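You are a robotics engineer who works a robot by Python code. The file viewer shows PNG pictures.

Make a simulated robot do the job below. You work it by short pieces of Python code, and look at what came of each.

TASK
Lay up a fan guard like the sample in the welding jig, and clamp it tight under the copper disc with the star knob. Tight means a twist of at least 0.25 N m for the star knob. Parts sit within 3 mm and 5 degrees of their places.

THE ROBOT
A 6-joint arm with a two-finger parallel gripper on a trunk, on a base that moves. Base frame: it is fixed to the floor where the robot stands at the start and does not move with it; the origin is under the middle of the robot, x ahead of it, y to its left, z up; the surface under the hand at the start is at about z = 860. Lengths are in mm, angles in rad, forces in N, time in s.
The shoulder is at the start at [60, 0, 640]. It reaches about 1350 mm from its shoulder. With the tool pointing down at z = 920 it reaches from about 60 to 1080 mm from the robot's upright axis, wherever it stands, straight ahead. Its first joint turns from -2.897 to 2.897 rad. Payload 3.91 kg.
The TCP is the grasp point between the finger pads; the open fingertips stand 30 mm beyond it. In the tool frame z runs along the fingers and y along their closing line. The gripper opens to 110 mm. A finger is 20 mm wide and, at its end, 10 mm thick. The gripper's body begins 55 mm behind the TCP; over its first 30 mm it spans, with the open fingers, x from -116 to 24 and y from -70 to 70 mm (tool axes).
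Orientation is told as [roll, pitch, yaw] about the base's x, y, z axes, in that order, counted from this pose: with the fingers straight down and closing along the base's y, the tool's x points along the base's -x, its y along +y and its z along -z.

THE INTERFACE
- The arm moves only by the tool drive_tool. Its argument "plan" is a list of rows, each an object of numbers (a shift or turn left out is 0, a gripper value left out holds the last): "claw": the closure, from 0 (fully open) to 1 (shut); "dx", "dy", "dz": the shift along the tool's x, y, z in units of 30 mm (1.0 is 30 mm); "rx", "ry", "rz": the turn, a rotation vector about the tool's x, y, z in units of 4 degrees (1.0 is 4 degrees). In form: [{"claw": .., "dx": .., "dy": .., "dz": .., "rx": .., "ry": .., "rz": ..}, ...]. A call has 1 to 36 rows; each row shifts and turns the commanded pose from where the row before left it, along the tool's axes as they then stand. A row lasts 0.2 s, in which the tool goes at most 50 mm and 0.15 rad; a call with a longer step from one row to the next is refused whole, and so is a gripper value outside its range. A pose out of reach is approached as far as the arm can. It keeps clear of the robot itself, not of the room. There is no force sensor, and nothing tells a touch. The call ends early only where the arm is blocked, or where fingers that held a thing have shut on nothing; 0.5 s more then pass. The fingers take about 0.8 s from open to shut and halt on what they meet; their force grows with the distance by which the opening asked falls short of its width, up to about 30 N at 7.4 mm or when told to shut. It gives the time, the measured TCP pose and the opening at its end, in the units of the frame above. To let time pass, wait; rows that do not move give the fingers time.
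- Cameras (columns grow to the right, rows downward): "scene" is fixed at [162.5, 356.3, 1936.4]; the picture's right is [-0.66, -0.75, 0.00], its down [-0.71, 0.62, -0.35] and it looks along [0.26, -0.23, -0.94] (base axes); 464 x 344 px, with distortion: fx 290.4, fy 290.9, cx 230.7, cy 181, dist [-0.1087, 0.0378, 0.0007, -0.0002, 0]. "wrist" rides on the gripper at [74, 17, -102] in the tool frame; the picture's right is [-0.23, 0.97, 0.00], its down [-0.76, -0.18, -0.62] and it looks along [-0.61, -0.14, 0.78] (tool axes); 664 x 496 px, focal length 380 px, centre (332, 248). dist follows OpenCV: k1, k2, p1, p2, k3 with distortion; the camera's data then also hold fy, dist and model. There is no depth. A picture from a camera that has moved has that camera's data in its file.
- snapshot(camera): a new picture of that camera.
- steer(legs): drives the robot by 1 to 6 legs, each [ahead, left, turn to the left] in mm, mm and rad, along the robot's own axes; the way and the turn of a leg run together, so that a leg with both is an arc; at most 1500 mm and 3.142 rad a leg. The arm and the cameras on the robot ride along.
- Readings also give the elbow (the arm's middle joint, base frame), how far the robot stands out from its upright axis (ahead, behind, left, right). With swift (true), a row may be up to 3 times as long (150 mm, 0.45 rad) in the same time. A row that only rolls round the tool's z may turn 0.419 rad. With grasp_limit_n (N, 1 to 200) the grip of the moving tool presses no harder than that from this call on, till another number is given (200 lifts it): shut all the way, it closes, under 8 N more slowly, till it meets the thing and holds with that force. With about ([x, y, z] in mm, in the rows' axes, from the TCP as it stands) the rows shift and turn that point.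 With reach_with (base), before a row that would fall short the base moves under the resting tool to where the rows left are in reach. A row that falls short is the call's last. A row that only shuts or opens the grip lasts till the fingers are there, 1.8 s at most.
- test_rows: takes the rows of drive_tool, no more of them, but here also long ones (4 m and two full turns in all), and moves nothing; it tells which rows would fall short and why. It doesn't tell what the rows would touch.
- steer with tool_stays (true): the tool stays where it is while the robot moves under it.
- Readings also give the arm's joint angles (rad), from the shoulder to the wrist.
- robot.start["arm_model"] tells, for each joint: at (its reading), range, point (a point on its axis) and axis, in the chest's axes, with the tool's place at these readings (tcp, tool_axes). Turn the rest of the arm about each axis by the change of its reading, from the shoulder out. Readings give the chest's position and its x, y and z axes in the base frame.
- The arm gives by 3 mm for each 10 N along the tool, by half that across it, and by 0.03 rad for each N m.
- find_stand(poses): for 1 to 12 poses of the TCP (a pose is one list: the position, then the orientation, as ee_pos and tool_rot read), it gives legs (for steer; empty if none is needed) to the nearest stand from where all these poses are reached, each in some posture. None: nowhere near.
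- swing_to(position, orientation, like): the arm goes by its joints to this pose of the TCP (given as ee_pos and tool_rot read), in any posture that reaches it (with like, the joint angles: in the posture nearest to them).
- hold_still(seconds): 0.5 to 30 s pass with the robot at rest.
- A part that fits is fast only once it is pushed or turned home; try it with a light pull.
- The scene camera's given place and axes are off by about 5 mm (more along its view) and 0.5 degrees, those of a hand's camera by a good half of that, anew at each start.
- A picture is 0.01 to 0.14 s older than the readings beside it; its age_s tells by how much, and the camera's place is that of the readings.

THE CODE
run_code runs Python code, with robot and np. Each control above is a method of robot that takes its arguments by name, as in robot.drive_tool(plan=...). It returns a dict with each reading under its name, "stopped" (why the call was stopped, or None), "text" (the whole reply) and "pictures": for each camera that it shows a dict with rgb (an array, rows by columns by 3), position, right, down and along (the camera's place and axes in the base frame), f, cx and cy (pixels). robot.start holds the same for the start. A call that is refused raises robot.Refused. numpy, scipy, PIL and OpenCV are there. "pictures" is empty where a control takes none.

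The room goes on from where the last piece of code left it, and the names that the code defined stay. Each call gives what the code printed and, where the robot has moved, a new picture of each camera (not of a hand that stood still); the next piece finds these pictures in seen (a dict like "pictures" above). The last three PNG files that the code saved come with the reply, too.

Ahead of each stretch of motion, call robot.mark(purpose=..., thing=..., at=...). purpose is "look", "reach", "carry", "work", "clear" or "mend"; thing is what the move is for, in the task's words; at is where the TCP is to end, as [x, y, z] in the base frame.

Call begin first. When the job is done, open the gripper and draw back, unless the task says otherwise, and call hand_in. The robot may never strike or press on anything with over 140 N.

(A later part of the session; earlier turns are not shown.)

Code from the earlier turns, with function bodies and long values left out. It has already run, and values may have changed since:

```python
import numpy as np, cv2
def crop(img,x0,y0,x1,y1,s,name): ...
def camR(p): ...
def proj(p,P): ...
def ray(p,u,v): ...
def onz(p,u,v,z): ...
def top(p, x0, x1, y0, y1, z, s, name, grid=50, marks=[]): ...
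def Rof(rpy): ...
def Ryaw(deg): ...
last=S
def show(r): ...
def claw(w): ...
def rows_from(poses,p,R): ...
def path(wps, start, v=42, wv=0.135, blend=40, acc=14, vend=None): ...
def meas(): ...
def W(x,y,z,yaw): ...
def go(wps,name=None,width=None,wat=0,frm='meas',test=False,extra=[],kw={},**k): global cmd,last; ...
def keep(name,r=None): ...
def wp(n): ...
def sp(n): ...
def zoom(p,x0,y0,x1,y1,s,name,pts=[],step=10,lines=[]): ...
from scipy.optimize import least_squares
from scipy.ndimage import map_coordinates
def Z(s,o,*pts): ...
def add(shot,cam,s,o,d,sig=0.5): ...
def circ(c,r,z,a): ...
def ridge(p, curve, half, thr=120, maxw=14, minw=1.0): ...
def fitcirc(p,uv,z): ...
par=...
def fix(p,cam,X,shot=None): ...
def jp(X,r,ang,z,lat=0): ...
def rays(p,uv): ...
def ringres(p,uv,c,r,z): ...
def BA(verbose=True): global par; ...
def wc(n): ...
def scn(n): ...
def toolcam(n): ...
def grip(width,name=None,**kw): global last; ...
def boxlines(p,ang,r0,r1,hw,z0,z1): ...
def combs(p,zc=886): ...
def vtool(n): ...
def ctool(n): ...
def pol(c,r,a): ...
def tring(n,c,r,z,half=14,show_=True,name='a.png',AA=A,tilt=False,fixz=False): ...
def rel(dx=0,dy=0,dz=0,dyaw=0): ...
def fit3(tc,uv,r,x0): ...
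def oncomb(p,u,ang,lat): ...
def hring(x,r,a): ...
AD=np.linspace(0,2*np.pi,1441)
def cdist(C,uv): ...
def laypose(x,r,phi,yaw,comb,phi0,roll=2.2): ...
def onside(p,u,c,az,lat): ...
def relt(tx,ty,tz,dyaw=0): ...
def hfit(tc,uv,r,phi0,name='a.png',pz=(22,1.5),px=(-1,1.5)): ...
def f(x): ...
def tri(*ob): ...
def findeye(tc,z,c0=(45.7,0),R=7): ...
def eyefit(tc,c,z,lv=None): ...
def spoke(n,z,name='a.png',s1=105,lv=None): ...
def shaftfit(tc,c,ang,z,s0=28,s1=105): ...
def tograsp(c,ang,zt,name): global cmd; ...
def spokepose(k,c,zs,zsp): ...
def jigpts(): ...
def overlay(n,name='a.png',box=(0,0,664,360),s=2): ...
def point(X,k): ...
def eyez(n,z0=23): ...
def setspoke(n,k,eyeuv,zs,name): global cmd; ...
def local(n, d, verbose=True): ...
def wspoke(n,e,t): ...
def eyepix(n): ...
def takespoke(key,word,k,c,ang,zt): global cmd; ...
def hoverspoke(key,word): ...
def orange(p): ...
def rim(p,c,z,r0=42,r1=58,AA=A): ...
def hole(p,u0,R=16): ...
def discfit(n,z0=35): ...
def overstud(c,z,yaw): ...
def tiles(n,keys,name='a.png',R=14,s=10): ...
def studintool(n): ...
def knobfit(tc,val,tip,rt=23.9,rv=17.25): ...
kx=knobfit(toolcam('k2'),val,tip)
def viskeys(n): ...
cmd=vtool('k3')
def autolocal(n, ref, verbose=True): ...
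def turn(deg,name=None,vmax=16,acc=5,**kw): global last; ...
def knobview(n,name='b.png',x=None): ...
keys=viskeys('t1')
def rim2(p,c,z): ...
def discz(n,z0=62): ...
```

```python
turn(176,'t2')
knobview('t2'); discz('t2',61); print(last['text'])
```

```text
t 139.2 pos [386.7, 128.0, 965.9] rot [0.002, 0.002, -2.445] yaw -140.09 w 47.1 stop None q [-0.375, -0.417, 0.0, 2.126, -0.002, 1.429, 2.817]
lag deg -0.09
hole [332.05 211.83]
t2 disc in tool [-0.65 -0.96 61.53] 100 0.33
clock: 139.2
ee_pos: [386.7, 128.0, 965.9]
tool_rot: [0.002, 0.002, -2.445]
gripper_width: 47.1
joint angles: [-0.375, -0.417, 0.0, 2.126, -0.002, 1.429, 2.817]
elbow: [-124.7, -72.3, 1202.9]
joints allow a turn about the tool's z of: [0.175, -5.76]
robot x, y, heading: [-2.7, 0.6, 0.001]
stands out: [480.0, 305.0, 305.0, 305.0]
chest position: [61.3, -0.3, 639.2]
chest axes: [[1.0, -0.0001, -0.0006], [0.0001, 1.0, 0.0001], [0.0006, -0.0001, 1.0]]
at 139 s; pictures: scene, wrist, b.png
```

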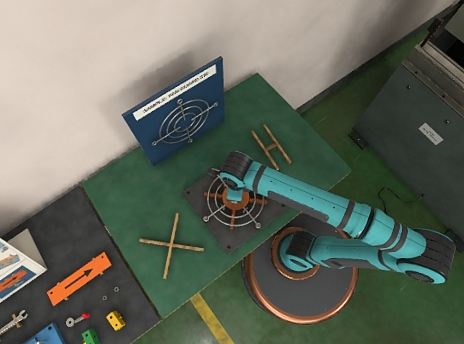

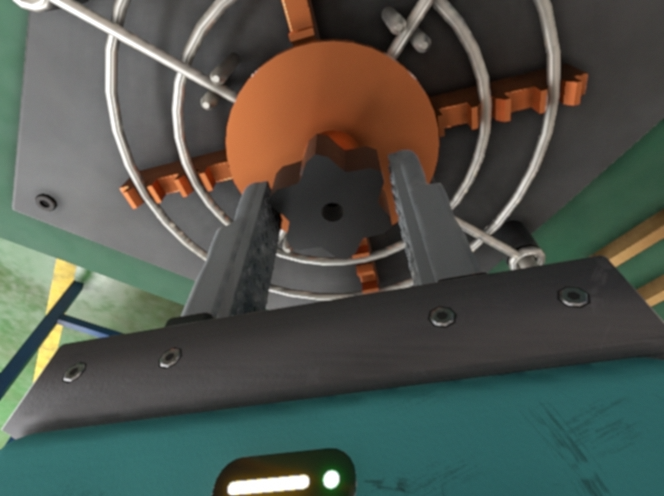

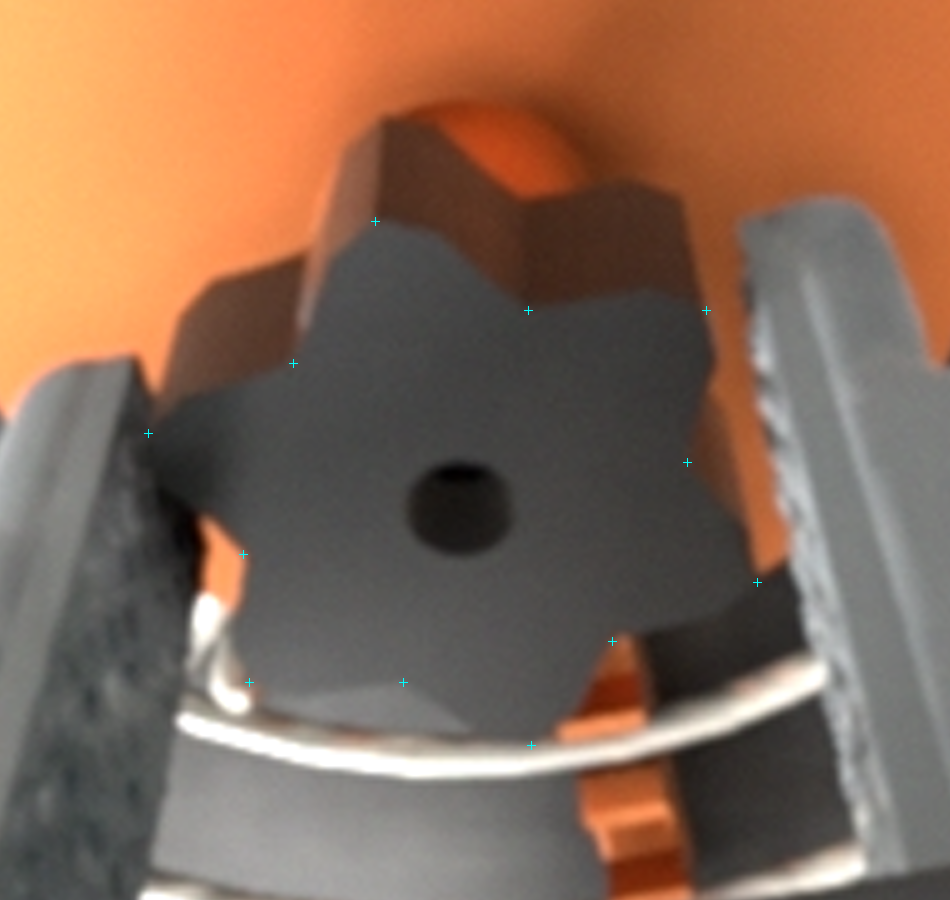

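```python
def rollrows(deg,vmax,acc):
    n=1
    while True:
        k=np.arange(n); st=np.minimum(np.minimum((k+.6)*acc,(n-k-.4)*acc),vmax)
        if st.sum()>=abs(deg): break
        n+=1
    return [dict(rz=float(s/4)) for s in st/st.sum()*deg]
def rewind(deg,name):
    global last
    last=robot.drive_tool(plan=[dict(claw=claw(62))]+rollrows(-deg,23,8)+[dict()]); cmd[5]+=deg; show(last); keep(name)
rewind(300,'t3')
x=discz('t3',59); y=kx.copy(); y[2]+=x[2]-61.5; knobview('t3',x=y)
```

```text
t 143.6 pos [388.3, 127.5, 964.1] rot [0.001, -0.001, 2.796] yaw 160.20 w 62.0 stop None q [-0.375, -0.414, 0.0, 2.128, -0.002, 1.428, -2.421]
t3 disc in tool [-1.06  0.86 58.35] 103 0.39
hole [333.84 216.35]
at 144 s; pictures: scene, wrist, b.png
```

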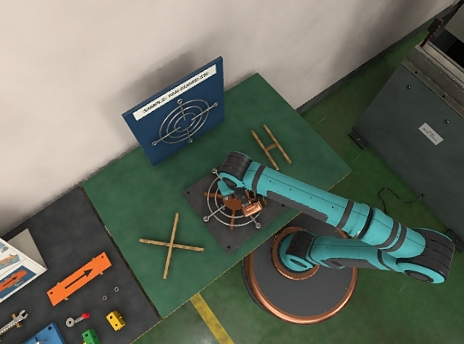

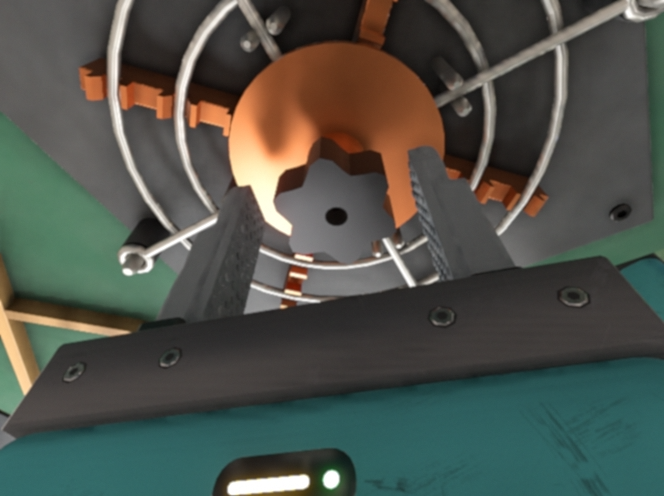

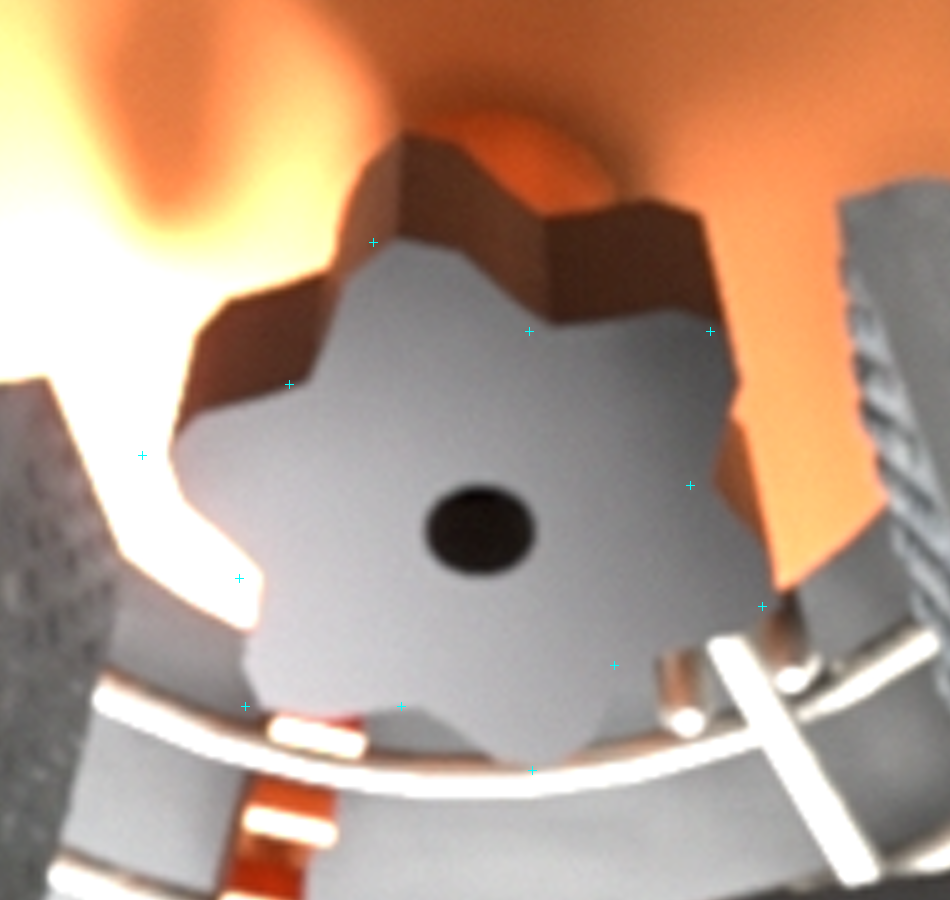

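```python
grip(0,'t4',grasp_limit_n=18)
turn(305,'t5',vmax=18)
discz('t4',59); discz('t5',58)
y=kx.copy(); y[2]=12.2
knobview('t4','a.png',x=y); knobview('t5','b.png',x=y)
```

```text
t 144.6 pos [387.4, 128.2, 964.1] rot [0.006, -0.002, 2.796] yaw 160.20 w 47.3 stop None q [-0.375, -0.414, 0.0, 2.128, -0.003, 1.431, -2.421]
t 149.3 pos [388.1, 127.6, 962.2] rot [0.001, 0.002, -2.526] yaw -144.73 w 47.3 stop None q [-0.375, -0.417, 0.0, 2.131, -0.003, 1.424, 2.902]
lag deg 0.27
t4 disc in tool [-0.29 -0.49 58.51] 96 0.42
t5 disc in tool [-0.36 -0.94 58.19] 102 0.28
hole [332.15 215.03]
hole [331.98 214.94]
at 149 s; pictures: scene, wrist, a.png, b.png
```

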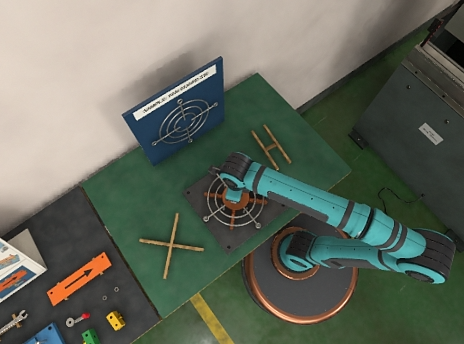

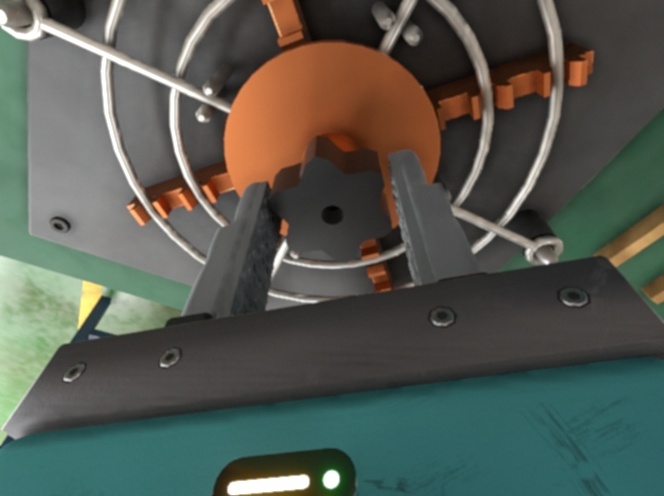

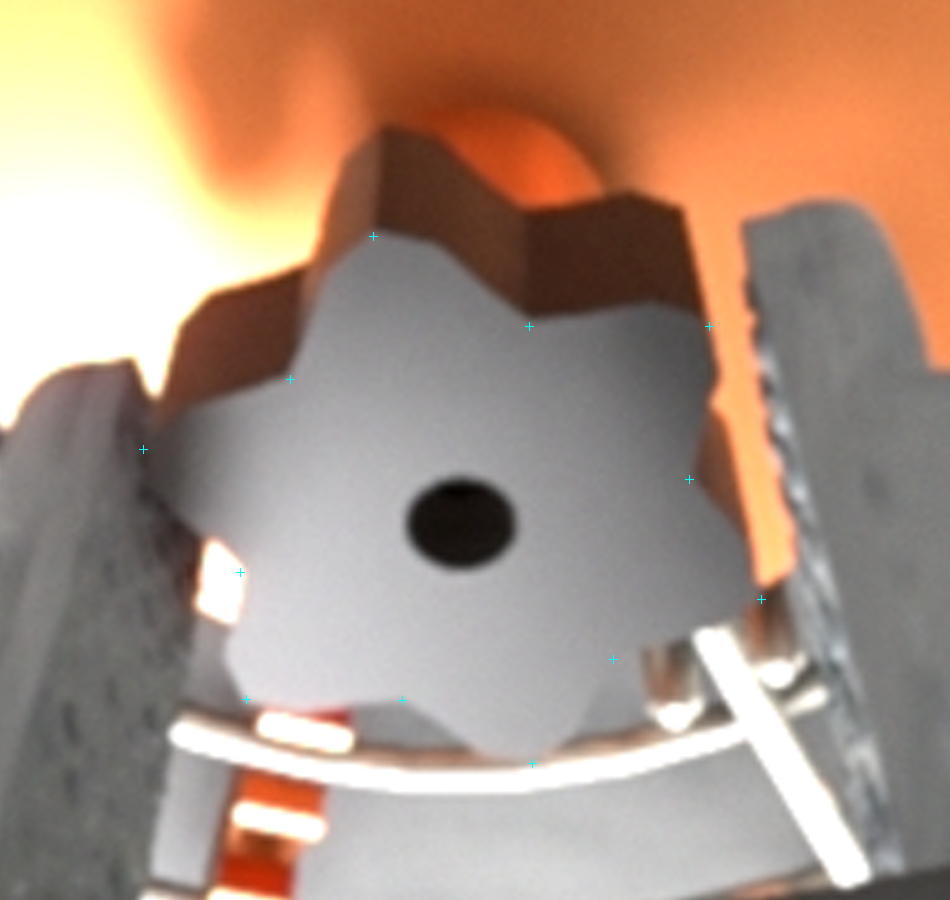

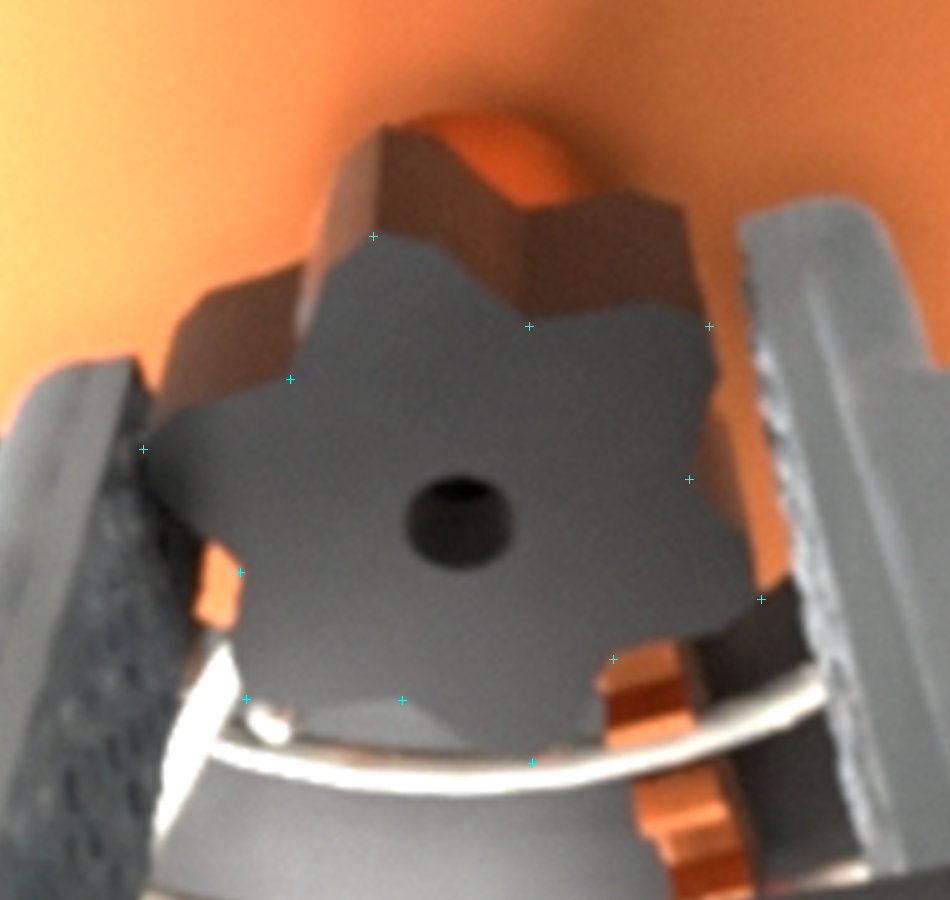

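```python
def stroke(a,b):
    global last
    last=robot.drive_tool(plan=[dict(claw=claw(60))]+rollrows(-300,23,8)+[dict()]+[dict(claw=1.0)],grasp_limit_n=18); cmd[5]+=300; show(last); keep(a)
    assert 46<last['gripper_width']<48.5
    turn(300,b,vmax=18)
    discz(a,59); discz(b,58)
    y=kx.copy(); y[2]=13
    knobview(a,'a.png',x=y); knobview(b,'b.png',x=y)
stroke('t6','t7')
```

```text
t 154.4 pos [387.6, 126.6, 963.7] rot [0.004, 0.002, 2.708] yaw 155.16 w 47.3 stop None q [-0.375, -0.415, 0.0, 2.128, -0.005, 1.429, -2.335]
t 158.9 pos [387.9, 128.5, 963.5] rot [0.001, 0.0, -2.528] yaw -144.84 w 47.3 stop None q [-0.374, -0.415, 0.0, 2.129, -0.002, 1.426, 2.901]
lag deg 0.16
t6 disc in tool [-1.18 -0.39 58.71] 90 0.4
t7 disc in tool [-1.12 -0.89 58.39] 101 0.29
hole [332.37 214.44]
hole [332.21 214.4 ]
at 159 s; pictures: scene, wrist, a.png, b.png
```

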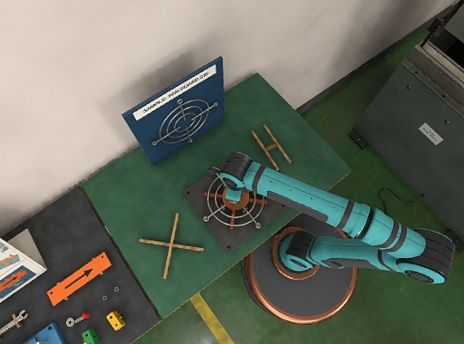

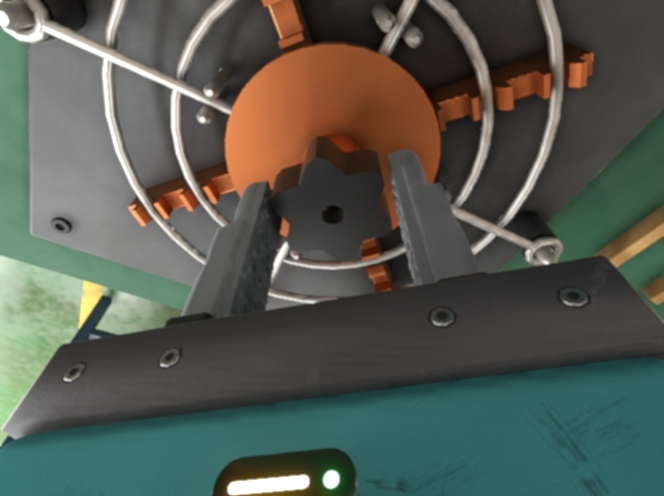

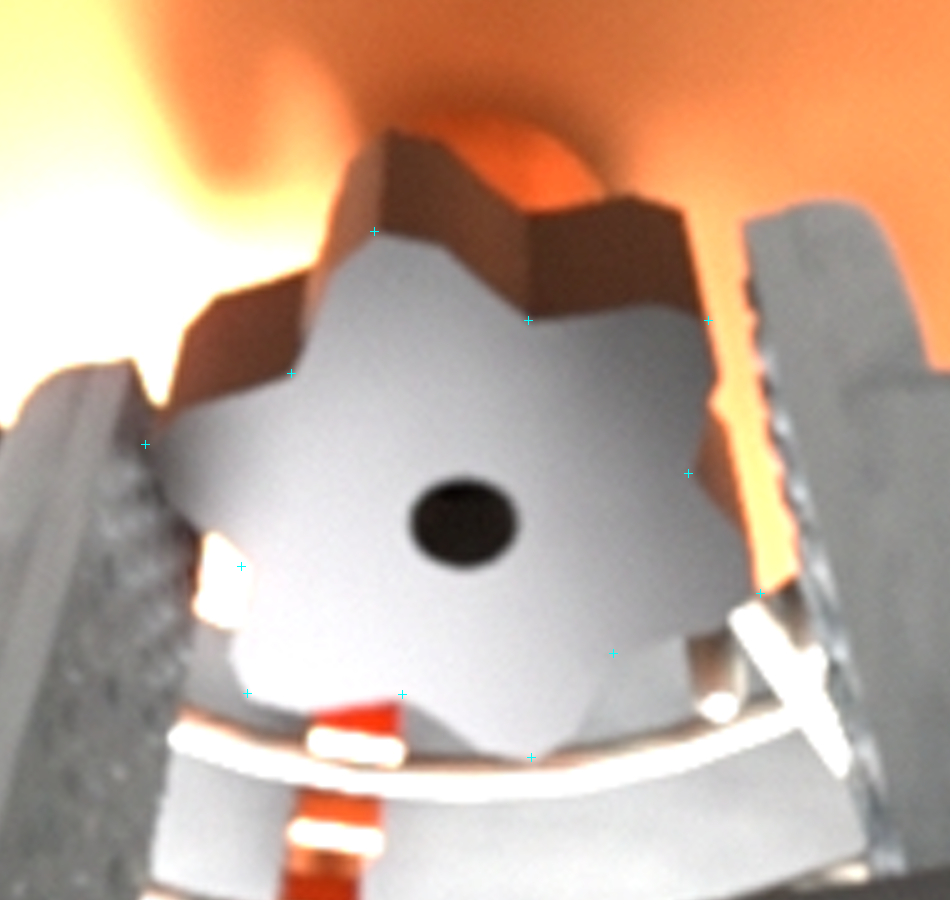

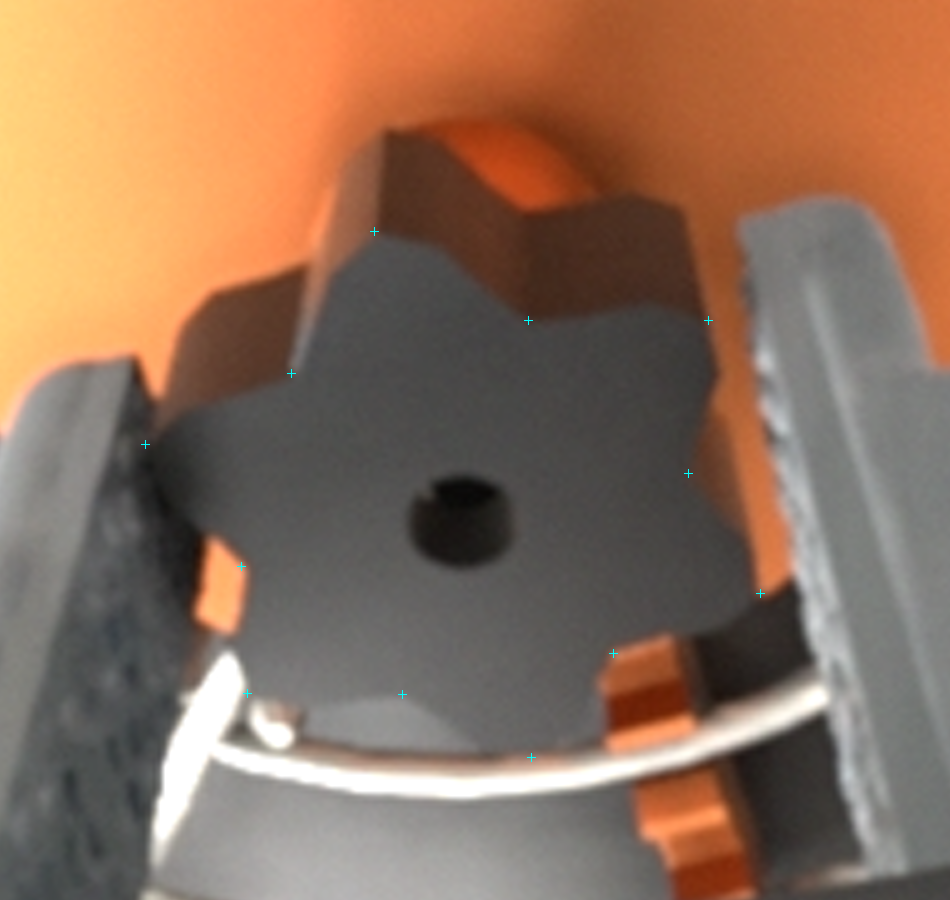

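```python
def kheight(n,z0=59):
    tc=toolcam(n); x=discz(n,z0); u=hole(tc,(332,213.5),R=20).mean(0)
    z=least_squares(lambda z:(proj(tc,[x[0],x[1],z[0]])-u)[1:],[13]).x[0]; print('   knob top above disc',round(x[2]-z,2))
stroke('t8','t9')
for n,z0 in (('k7',62),('t1',62),('t2',61),('t4',59),('t5',59),('t6',59),('t7',59),('t8',59),('t9',59)): kheight(n,z0)
```

```text
t 164.0 pos [388.8, 127.7, 963.7] rot [0.004, -0.001, 2.709] yaw 155.21 w 47.3 stop None q [-0.374, -0.415, 0.0, 2.128, -0.003, 1.431, -2.334]
t 168.3 pos [388.4, 128.0, 962.7] rot [0.001, 0.001, -2.529] yaw -144.90 w 47.3 stop None q [-0.375, -0.417, 0.0, 2.131, -0.002, 1.424, 2.904]
lag deg 0.1
t8 disc in tool [-0.64 -0.43 58.64] 96 0.38
t9 disc in tool [-0.73 -0.91 58.37] 102 0.26
hole [332.22 213.04]
hole [332.02 212.99]
k7 disc in tool [-0.51 -0.66 62.21] 113 0.38
   knob top above disc 48.06
t1 disc in tool [ 0.3  -0.13 62.18] 104 0.46
   knob top above disc 49.35
t2 disc in tool [-0.65 -0.96 61.53] 100 0.33
   knob top above disc 47.02
t4 disc in tool [-0.29 -0.49 58.51] 96 0.42
   knob top above disc 45.8
t5 disc in tool [-0.36 -0.93 58.19] 102 0.28
   knob top above disc 45.15
t6 disc in tool [-1.18 -0.39 58.71] 90 0.4
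   knob top above disc 44.69
t7 disc in tool [-1.12 -0.89 58.39] 101 0.29
   knob top above disc 44.23
t8 disc in tool [-0.64 -0.43 58.64] 96 0.38
   knob top above disc 44.44
t9 disc in tool [-0.72 -0.91 58.36] 102 0.25
   knob top above disc 43.81
at 168 s; pictures: scene, wrist, a.png, b.png
```

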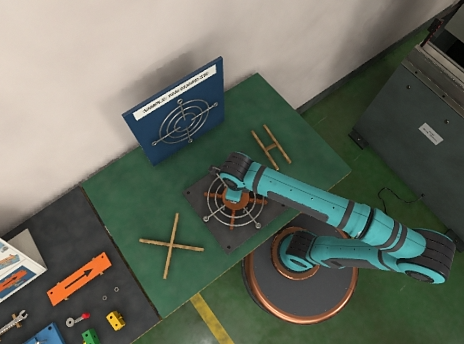

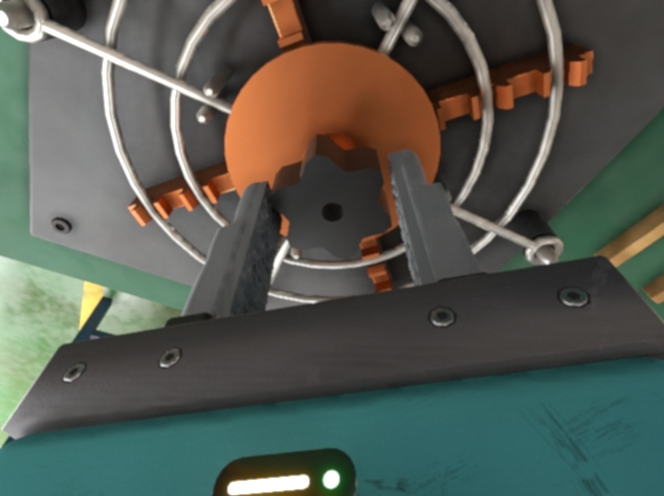

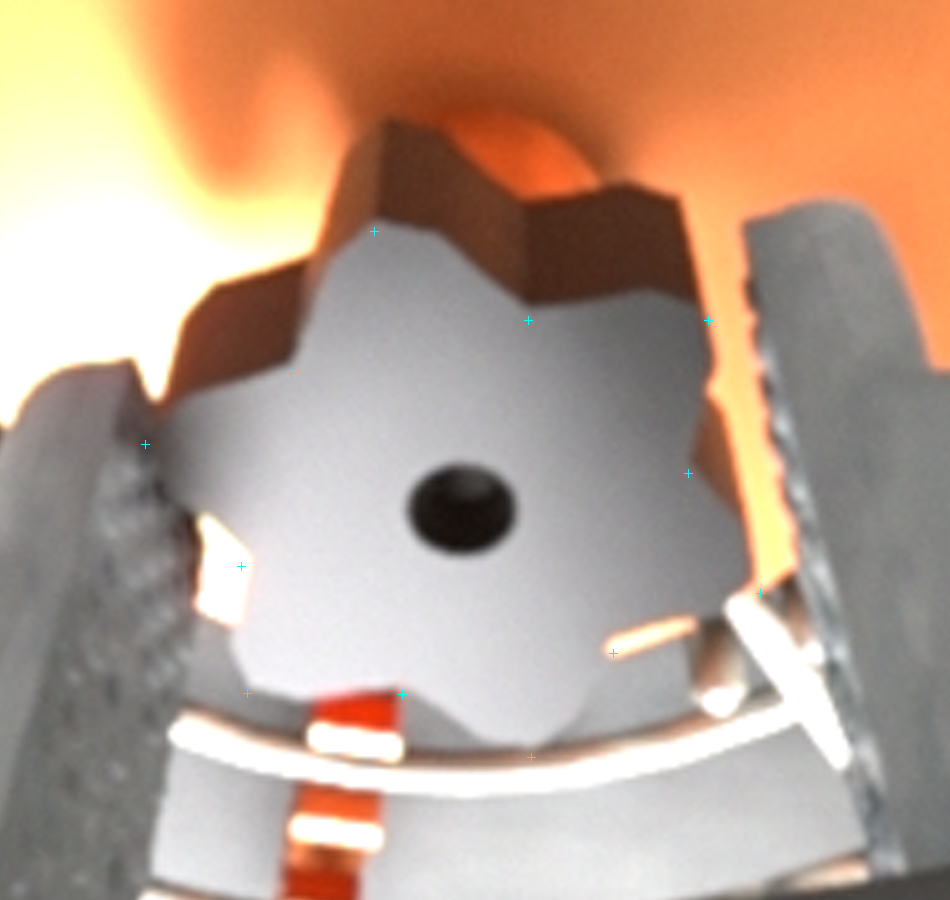

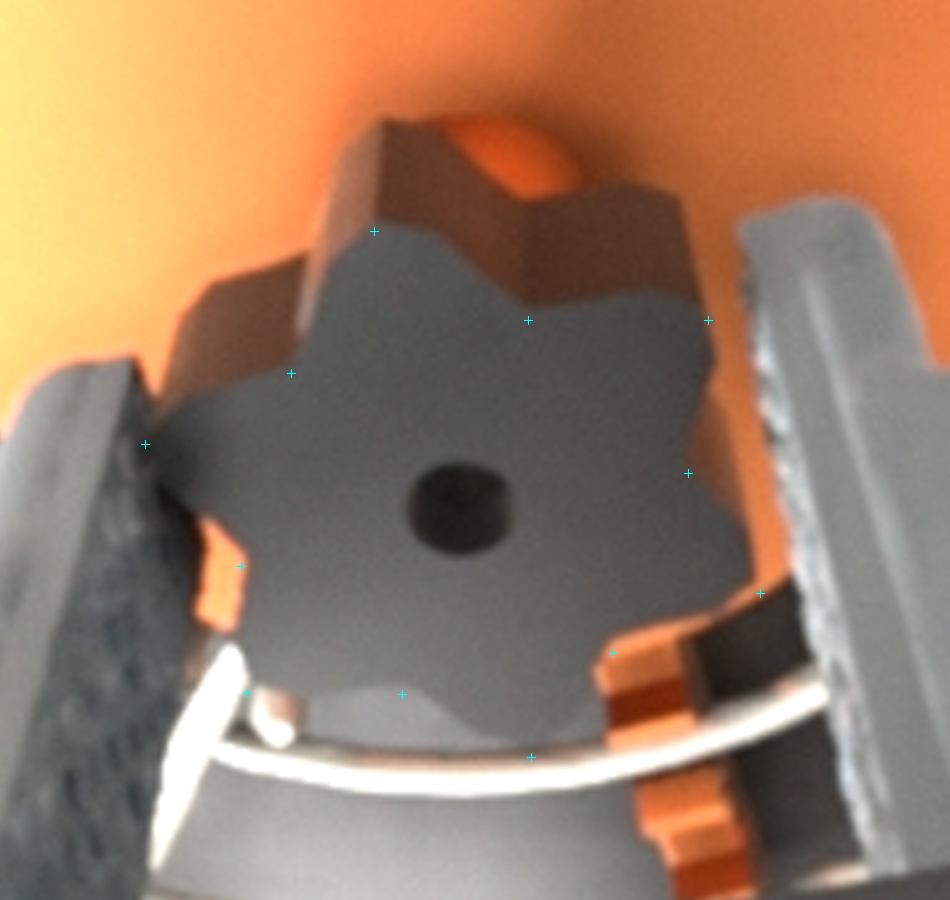

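```python
def kheight(n,z0=59):
    tc=toolcam(n); x=discz(n,z0); u=np.array((332,213.))
    for i in range(6): u=hole(tc,u,R=20).mean(0)
    z=least_squares(lambda z:(proj(tc,[x[0],x[1],z[0]])-u)[1:],[13]).x[0]; print('   knob top above disc',round(x[2]-z,2),u.round(2))
stroke('t10','t11')
for n,z0 in (('t4',59),('t6',59),('t8',59),('t10',59),('t11',59)): kheight(n,z0)
```

```text
t 173.4 pos [388.6, 127.9, 964.3] rot [0.004, 0.005, 2.711] yaw 155.33 w 47.3 stop None q [-0.377, -0.415, 0.0, 2.128, -0.007, 1.431, -2.332]
t 177.8 pos [388.1, 128.6, 963.4] rot [0.0, 0.001, -2.511] yaw -143.87 w 47.3 stop None q [-0.374, -0.415, 0.0, 2.129, 0.002, 1.426, 2.885]
lag deg 1.13
t10 disc in tool [-0.31 -0.4  59.27] 103 0.37
t11 disc in tool [-1.58 -0.75 59.1 ] 101 0.26
hole [332.09 213.24]
hole [332.05 213.7 ]
t4 disc in tool [-0.29 -0.49 58.51] 96 0.42
   knob top above disc 46.18 [332.07 214.74]
t6 disc in tool [-1.18 -0.39 58.71] 90 0.4
   knob top above disc 45.04 [332.54 214.65]
t8 disc in tool [-0.64 -0.43 58.64] 96 0.38
   knob top above disc 43.97 [332.21 212.04]
t10 disc in tool [-0.31 -0.4  59.27] 103 0.37
   knob top above disc 45.48 [331.7 212.6]
t11 disc in tool [-1.58 -0.75 59.08] 101 0.25
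   knob top above disc 43.14 [332.06 212.43]
at 178 s; pictures: scene, wrist, a.png, b.png
```

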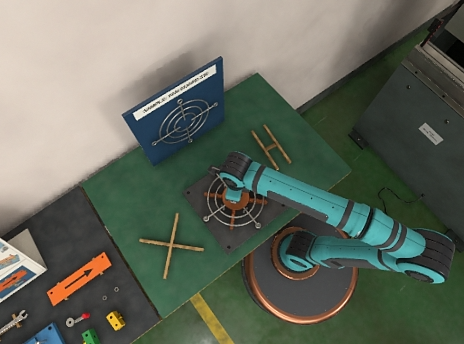

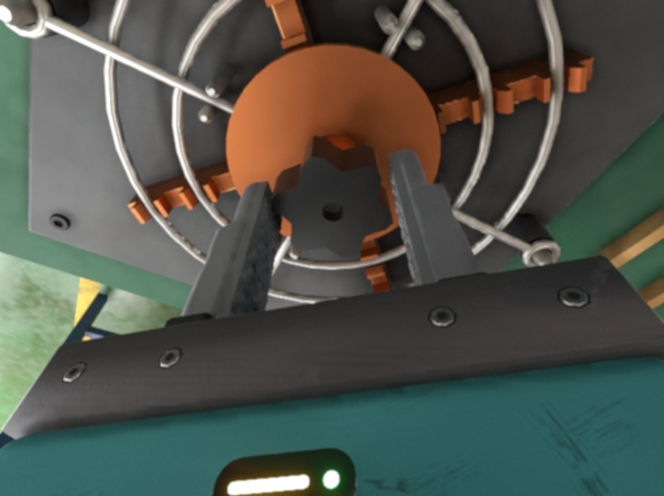

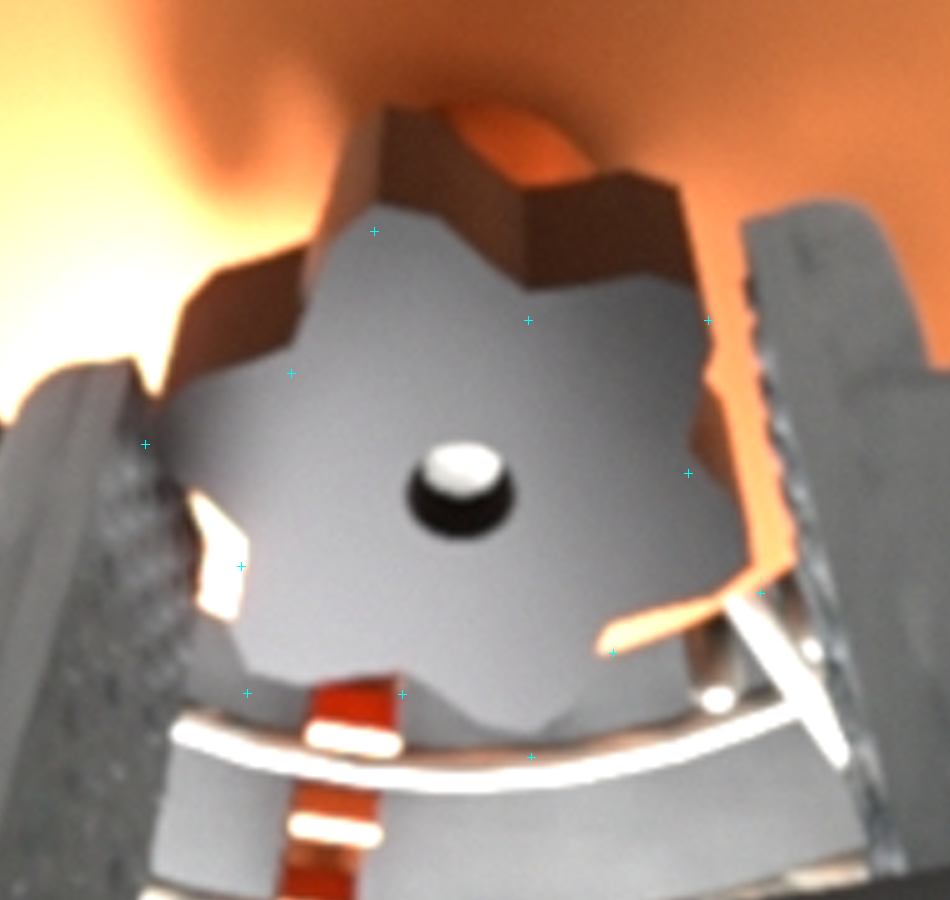

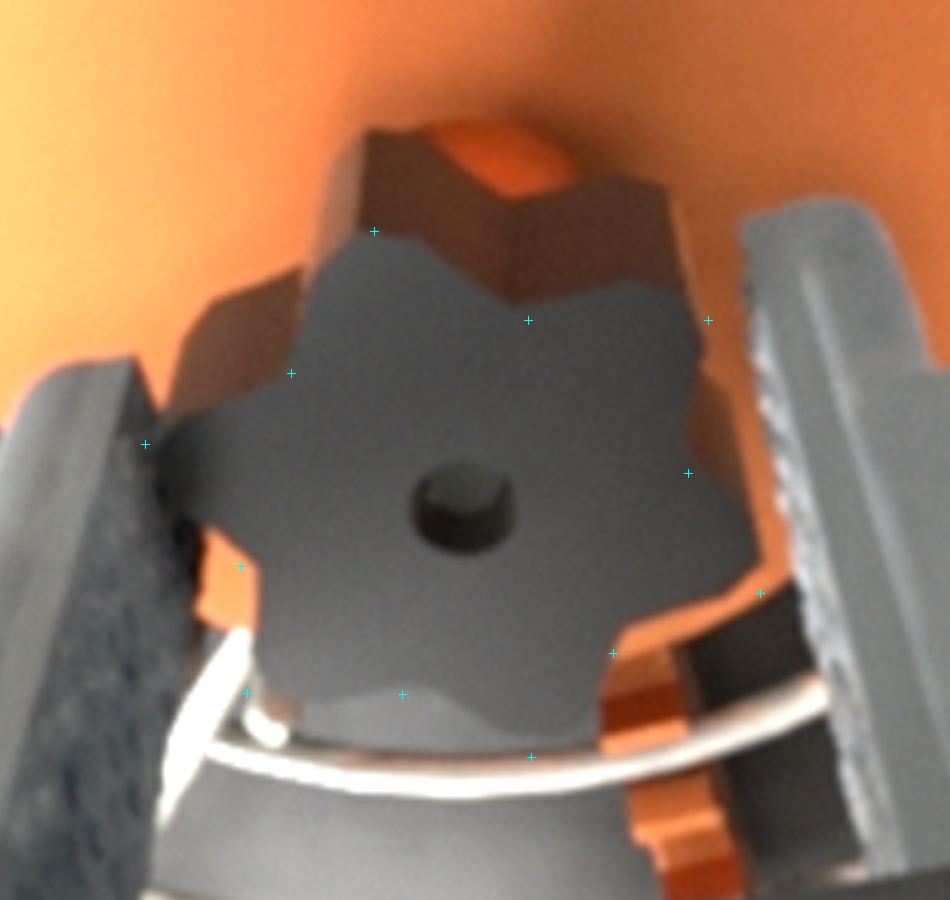

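```python
last=robot.drive_tool(plan=[dict(claw=1.0),dict(rz=.3),dict(rz=.4),dict(rz=.3),dict(),dict()],grasp_limit_n=27); cmd[5]-=4; show(last); print('lag',meas()[5]-cmd[5]); keep('t12')
y=kx.copy(); y[2]=13; knobview('t12','b.png',x=y)
```

```text
t 179.1 pos [388.1, 128.5, 963.4] rot [0.001, 0.003, -2.585] yaw -148.11 w 46.8 stop None q [-0.374, -0.417, 0.0, 2.129, 0.0, 1.426, 2.957]
lag 0.8904099586821985
hole [332.04 213.91]
at 179 s; pictures: scene, wrist, b.png
```

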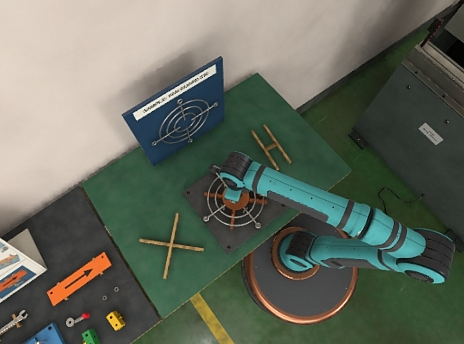

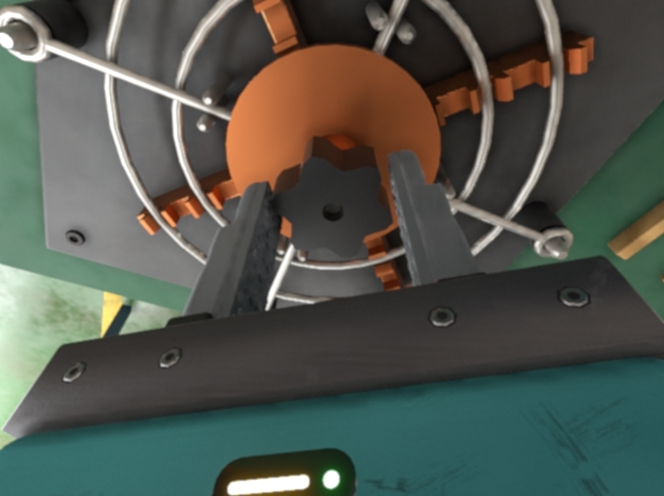

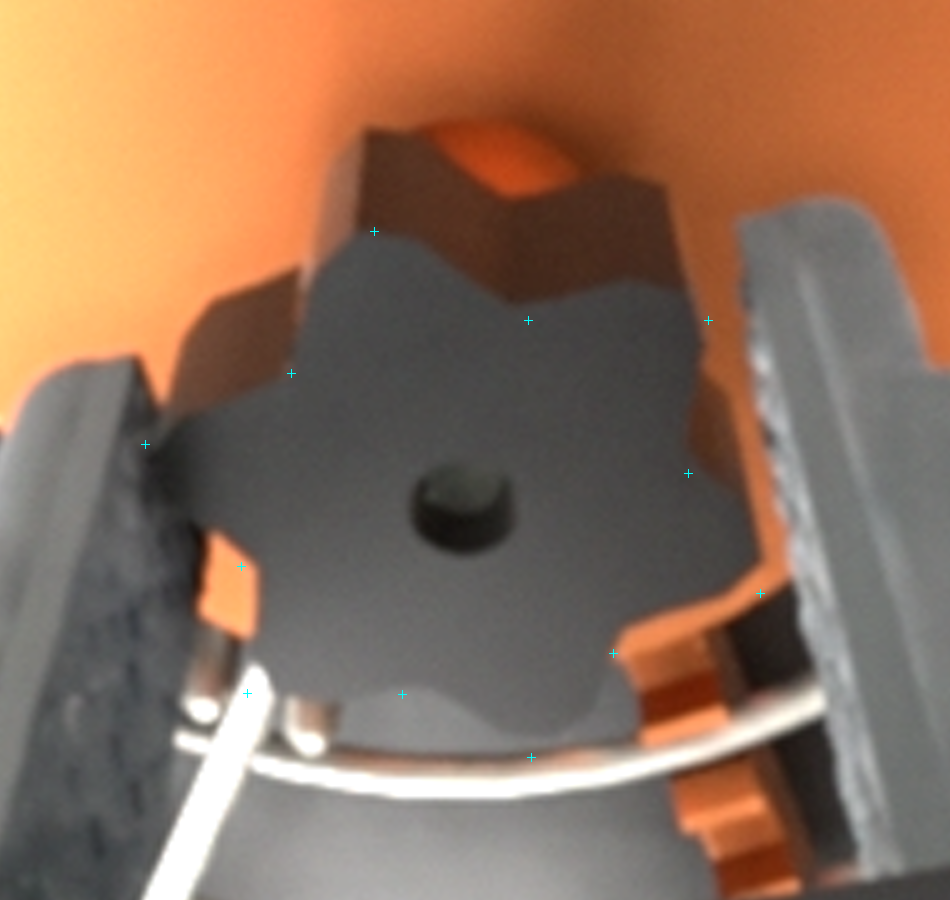

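```python
last=robot.drive_tool(plan=[dict(claw=claw(60))]+rollrows(-116,23,8)+[dict()]+[dict(claw=1.0)],grasp_limit_n=27); cmd[5]+=116; show(last); keep('t13'); print('lag',meas()[5]-cmd[5])
turn(40,'t14',vmax=7,acc=3)
knobview('t13','a.png',x=y); knobview('t14','b.png',x=y)
```

```text
t 182.6 pos [387.2, 129.1, 963.4] rot [-0.003, -0.003, -0.571] yaw -32.72 w 46.5 stop None q [-0.379, -0.417, 0.0, 2.129, -0.005, 1.429, 0.949]
lag 0.2841098980299961
t 184.5 pos [387.6, 126.3, 963.4] rot [-0.001, -0.003, -1.237] yaw -70.87 w 46.1 stop None q [-0.374, -0.417, 0.0, 2.129, -0.005, 1.431, 1.611]
lag deg 2.13
hole [331.86 212.46]
hole [331.95 213.44]
at 185 s; pictures: scene, wrist, a.png, b.png
```

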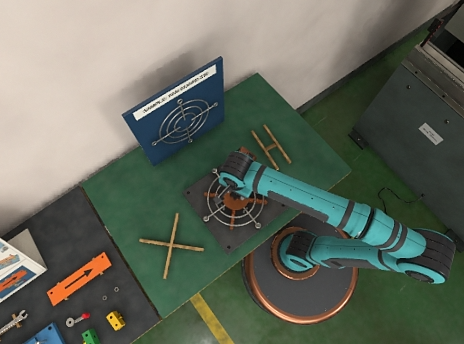

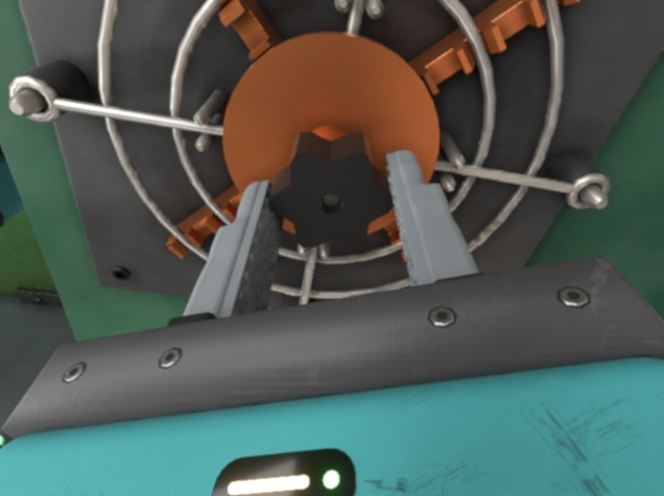

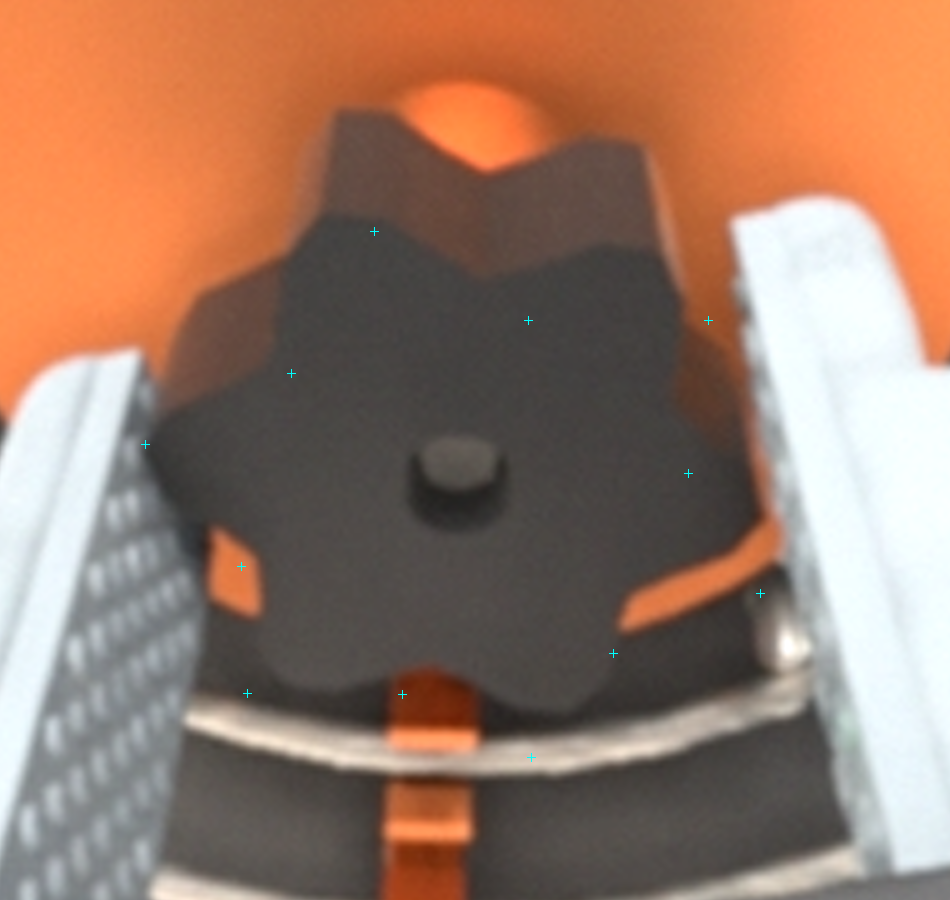

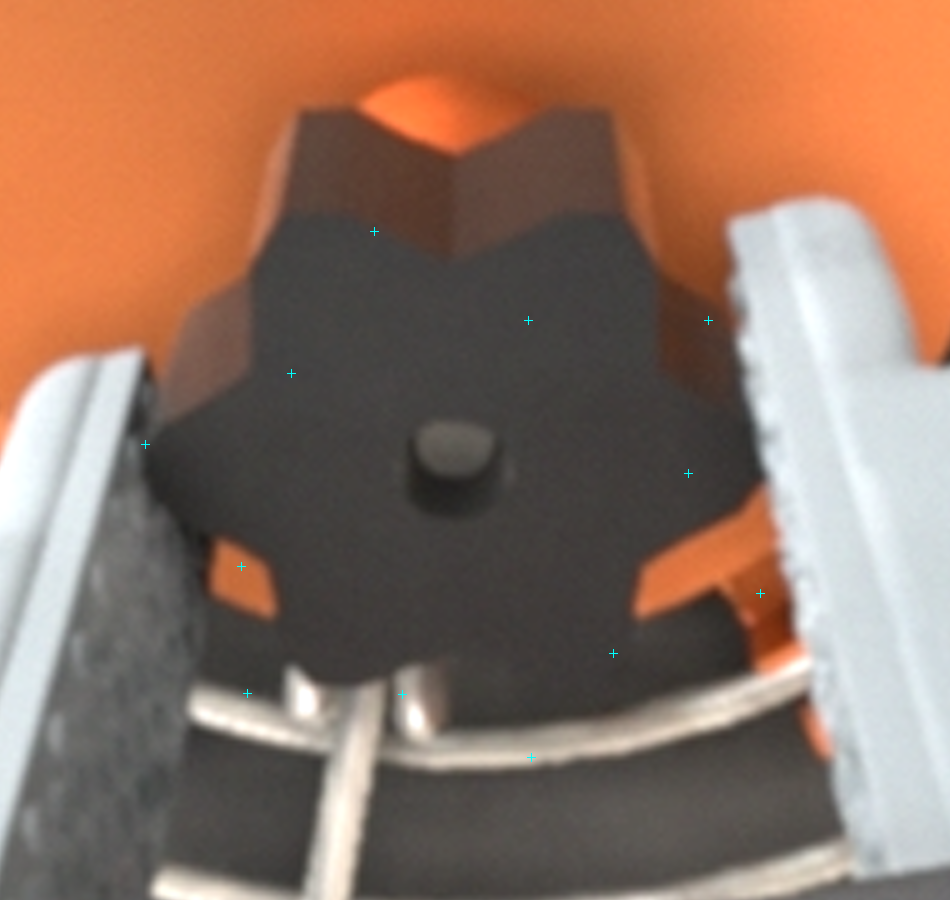

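```python
robot.mark(purpose='clear',thing='star knob',at=[370,260,1130])
grip(75,grasp_limit_n=200)
r=go([W(cmd[0],cmd[1],1030,cmd[5]),W(370,260,1130,cmd[5])],'end',frm='cmd',width=110,wat=.4,blend=35)
keys=viskeys('end'); back=tiles('end',[('post',k) for k in range(4)]+[('screw',k) for k in range(4)],'b.png')
zoom(wp('end'),160,20,520,310,3.2,'a.png',lines=[proj(wc('end'),circ(par['jig'],rr,par['seat'][0]-2,AD[::10])) for rr in (74.9,104.9)])
```

```text
t 185.1 pos [388.4, 129.0, 963.8] rot [-0.002, -0.004, -1.267] yaw -72.59 w 74.6 stop None q [-0.375, -0.414, 0.0, 2.128, -0.005, 1.431, 1.644]
9 rows
t 187.5 pos [371.3, 263.3, 1133.3] rot [-0.002, -0.005, -1.272] yaw -72.88 w 109.7 stop None q [-0.705, -0.3, 0.0, 1.738, -0.003, 1.707, 1.977]
at 187 s; pictures: scene, wrist, b.png, a.png
```

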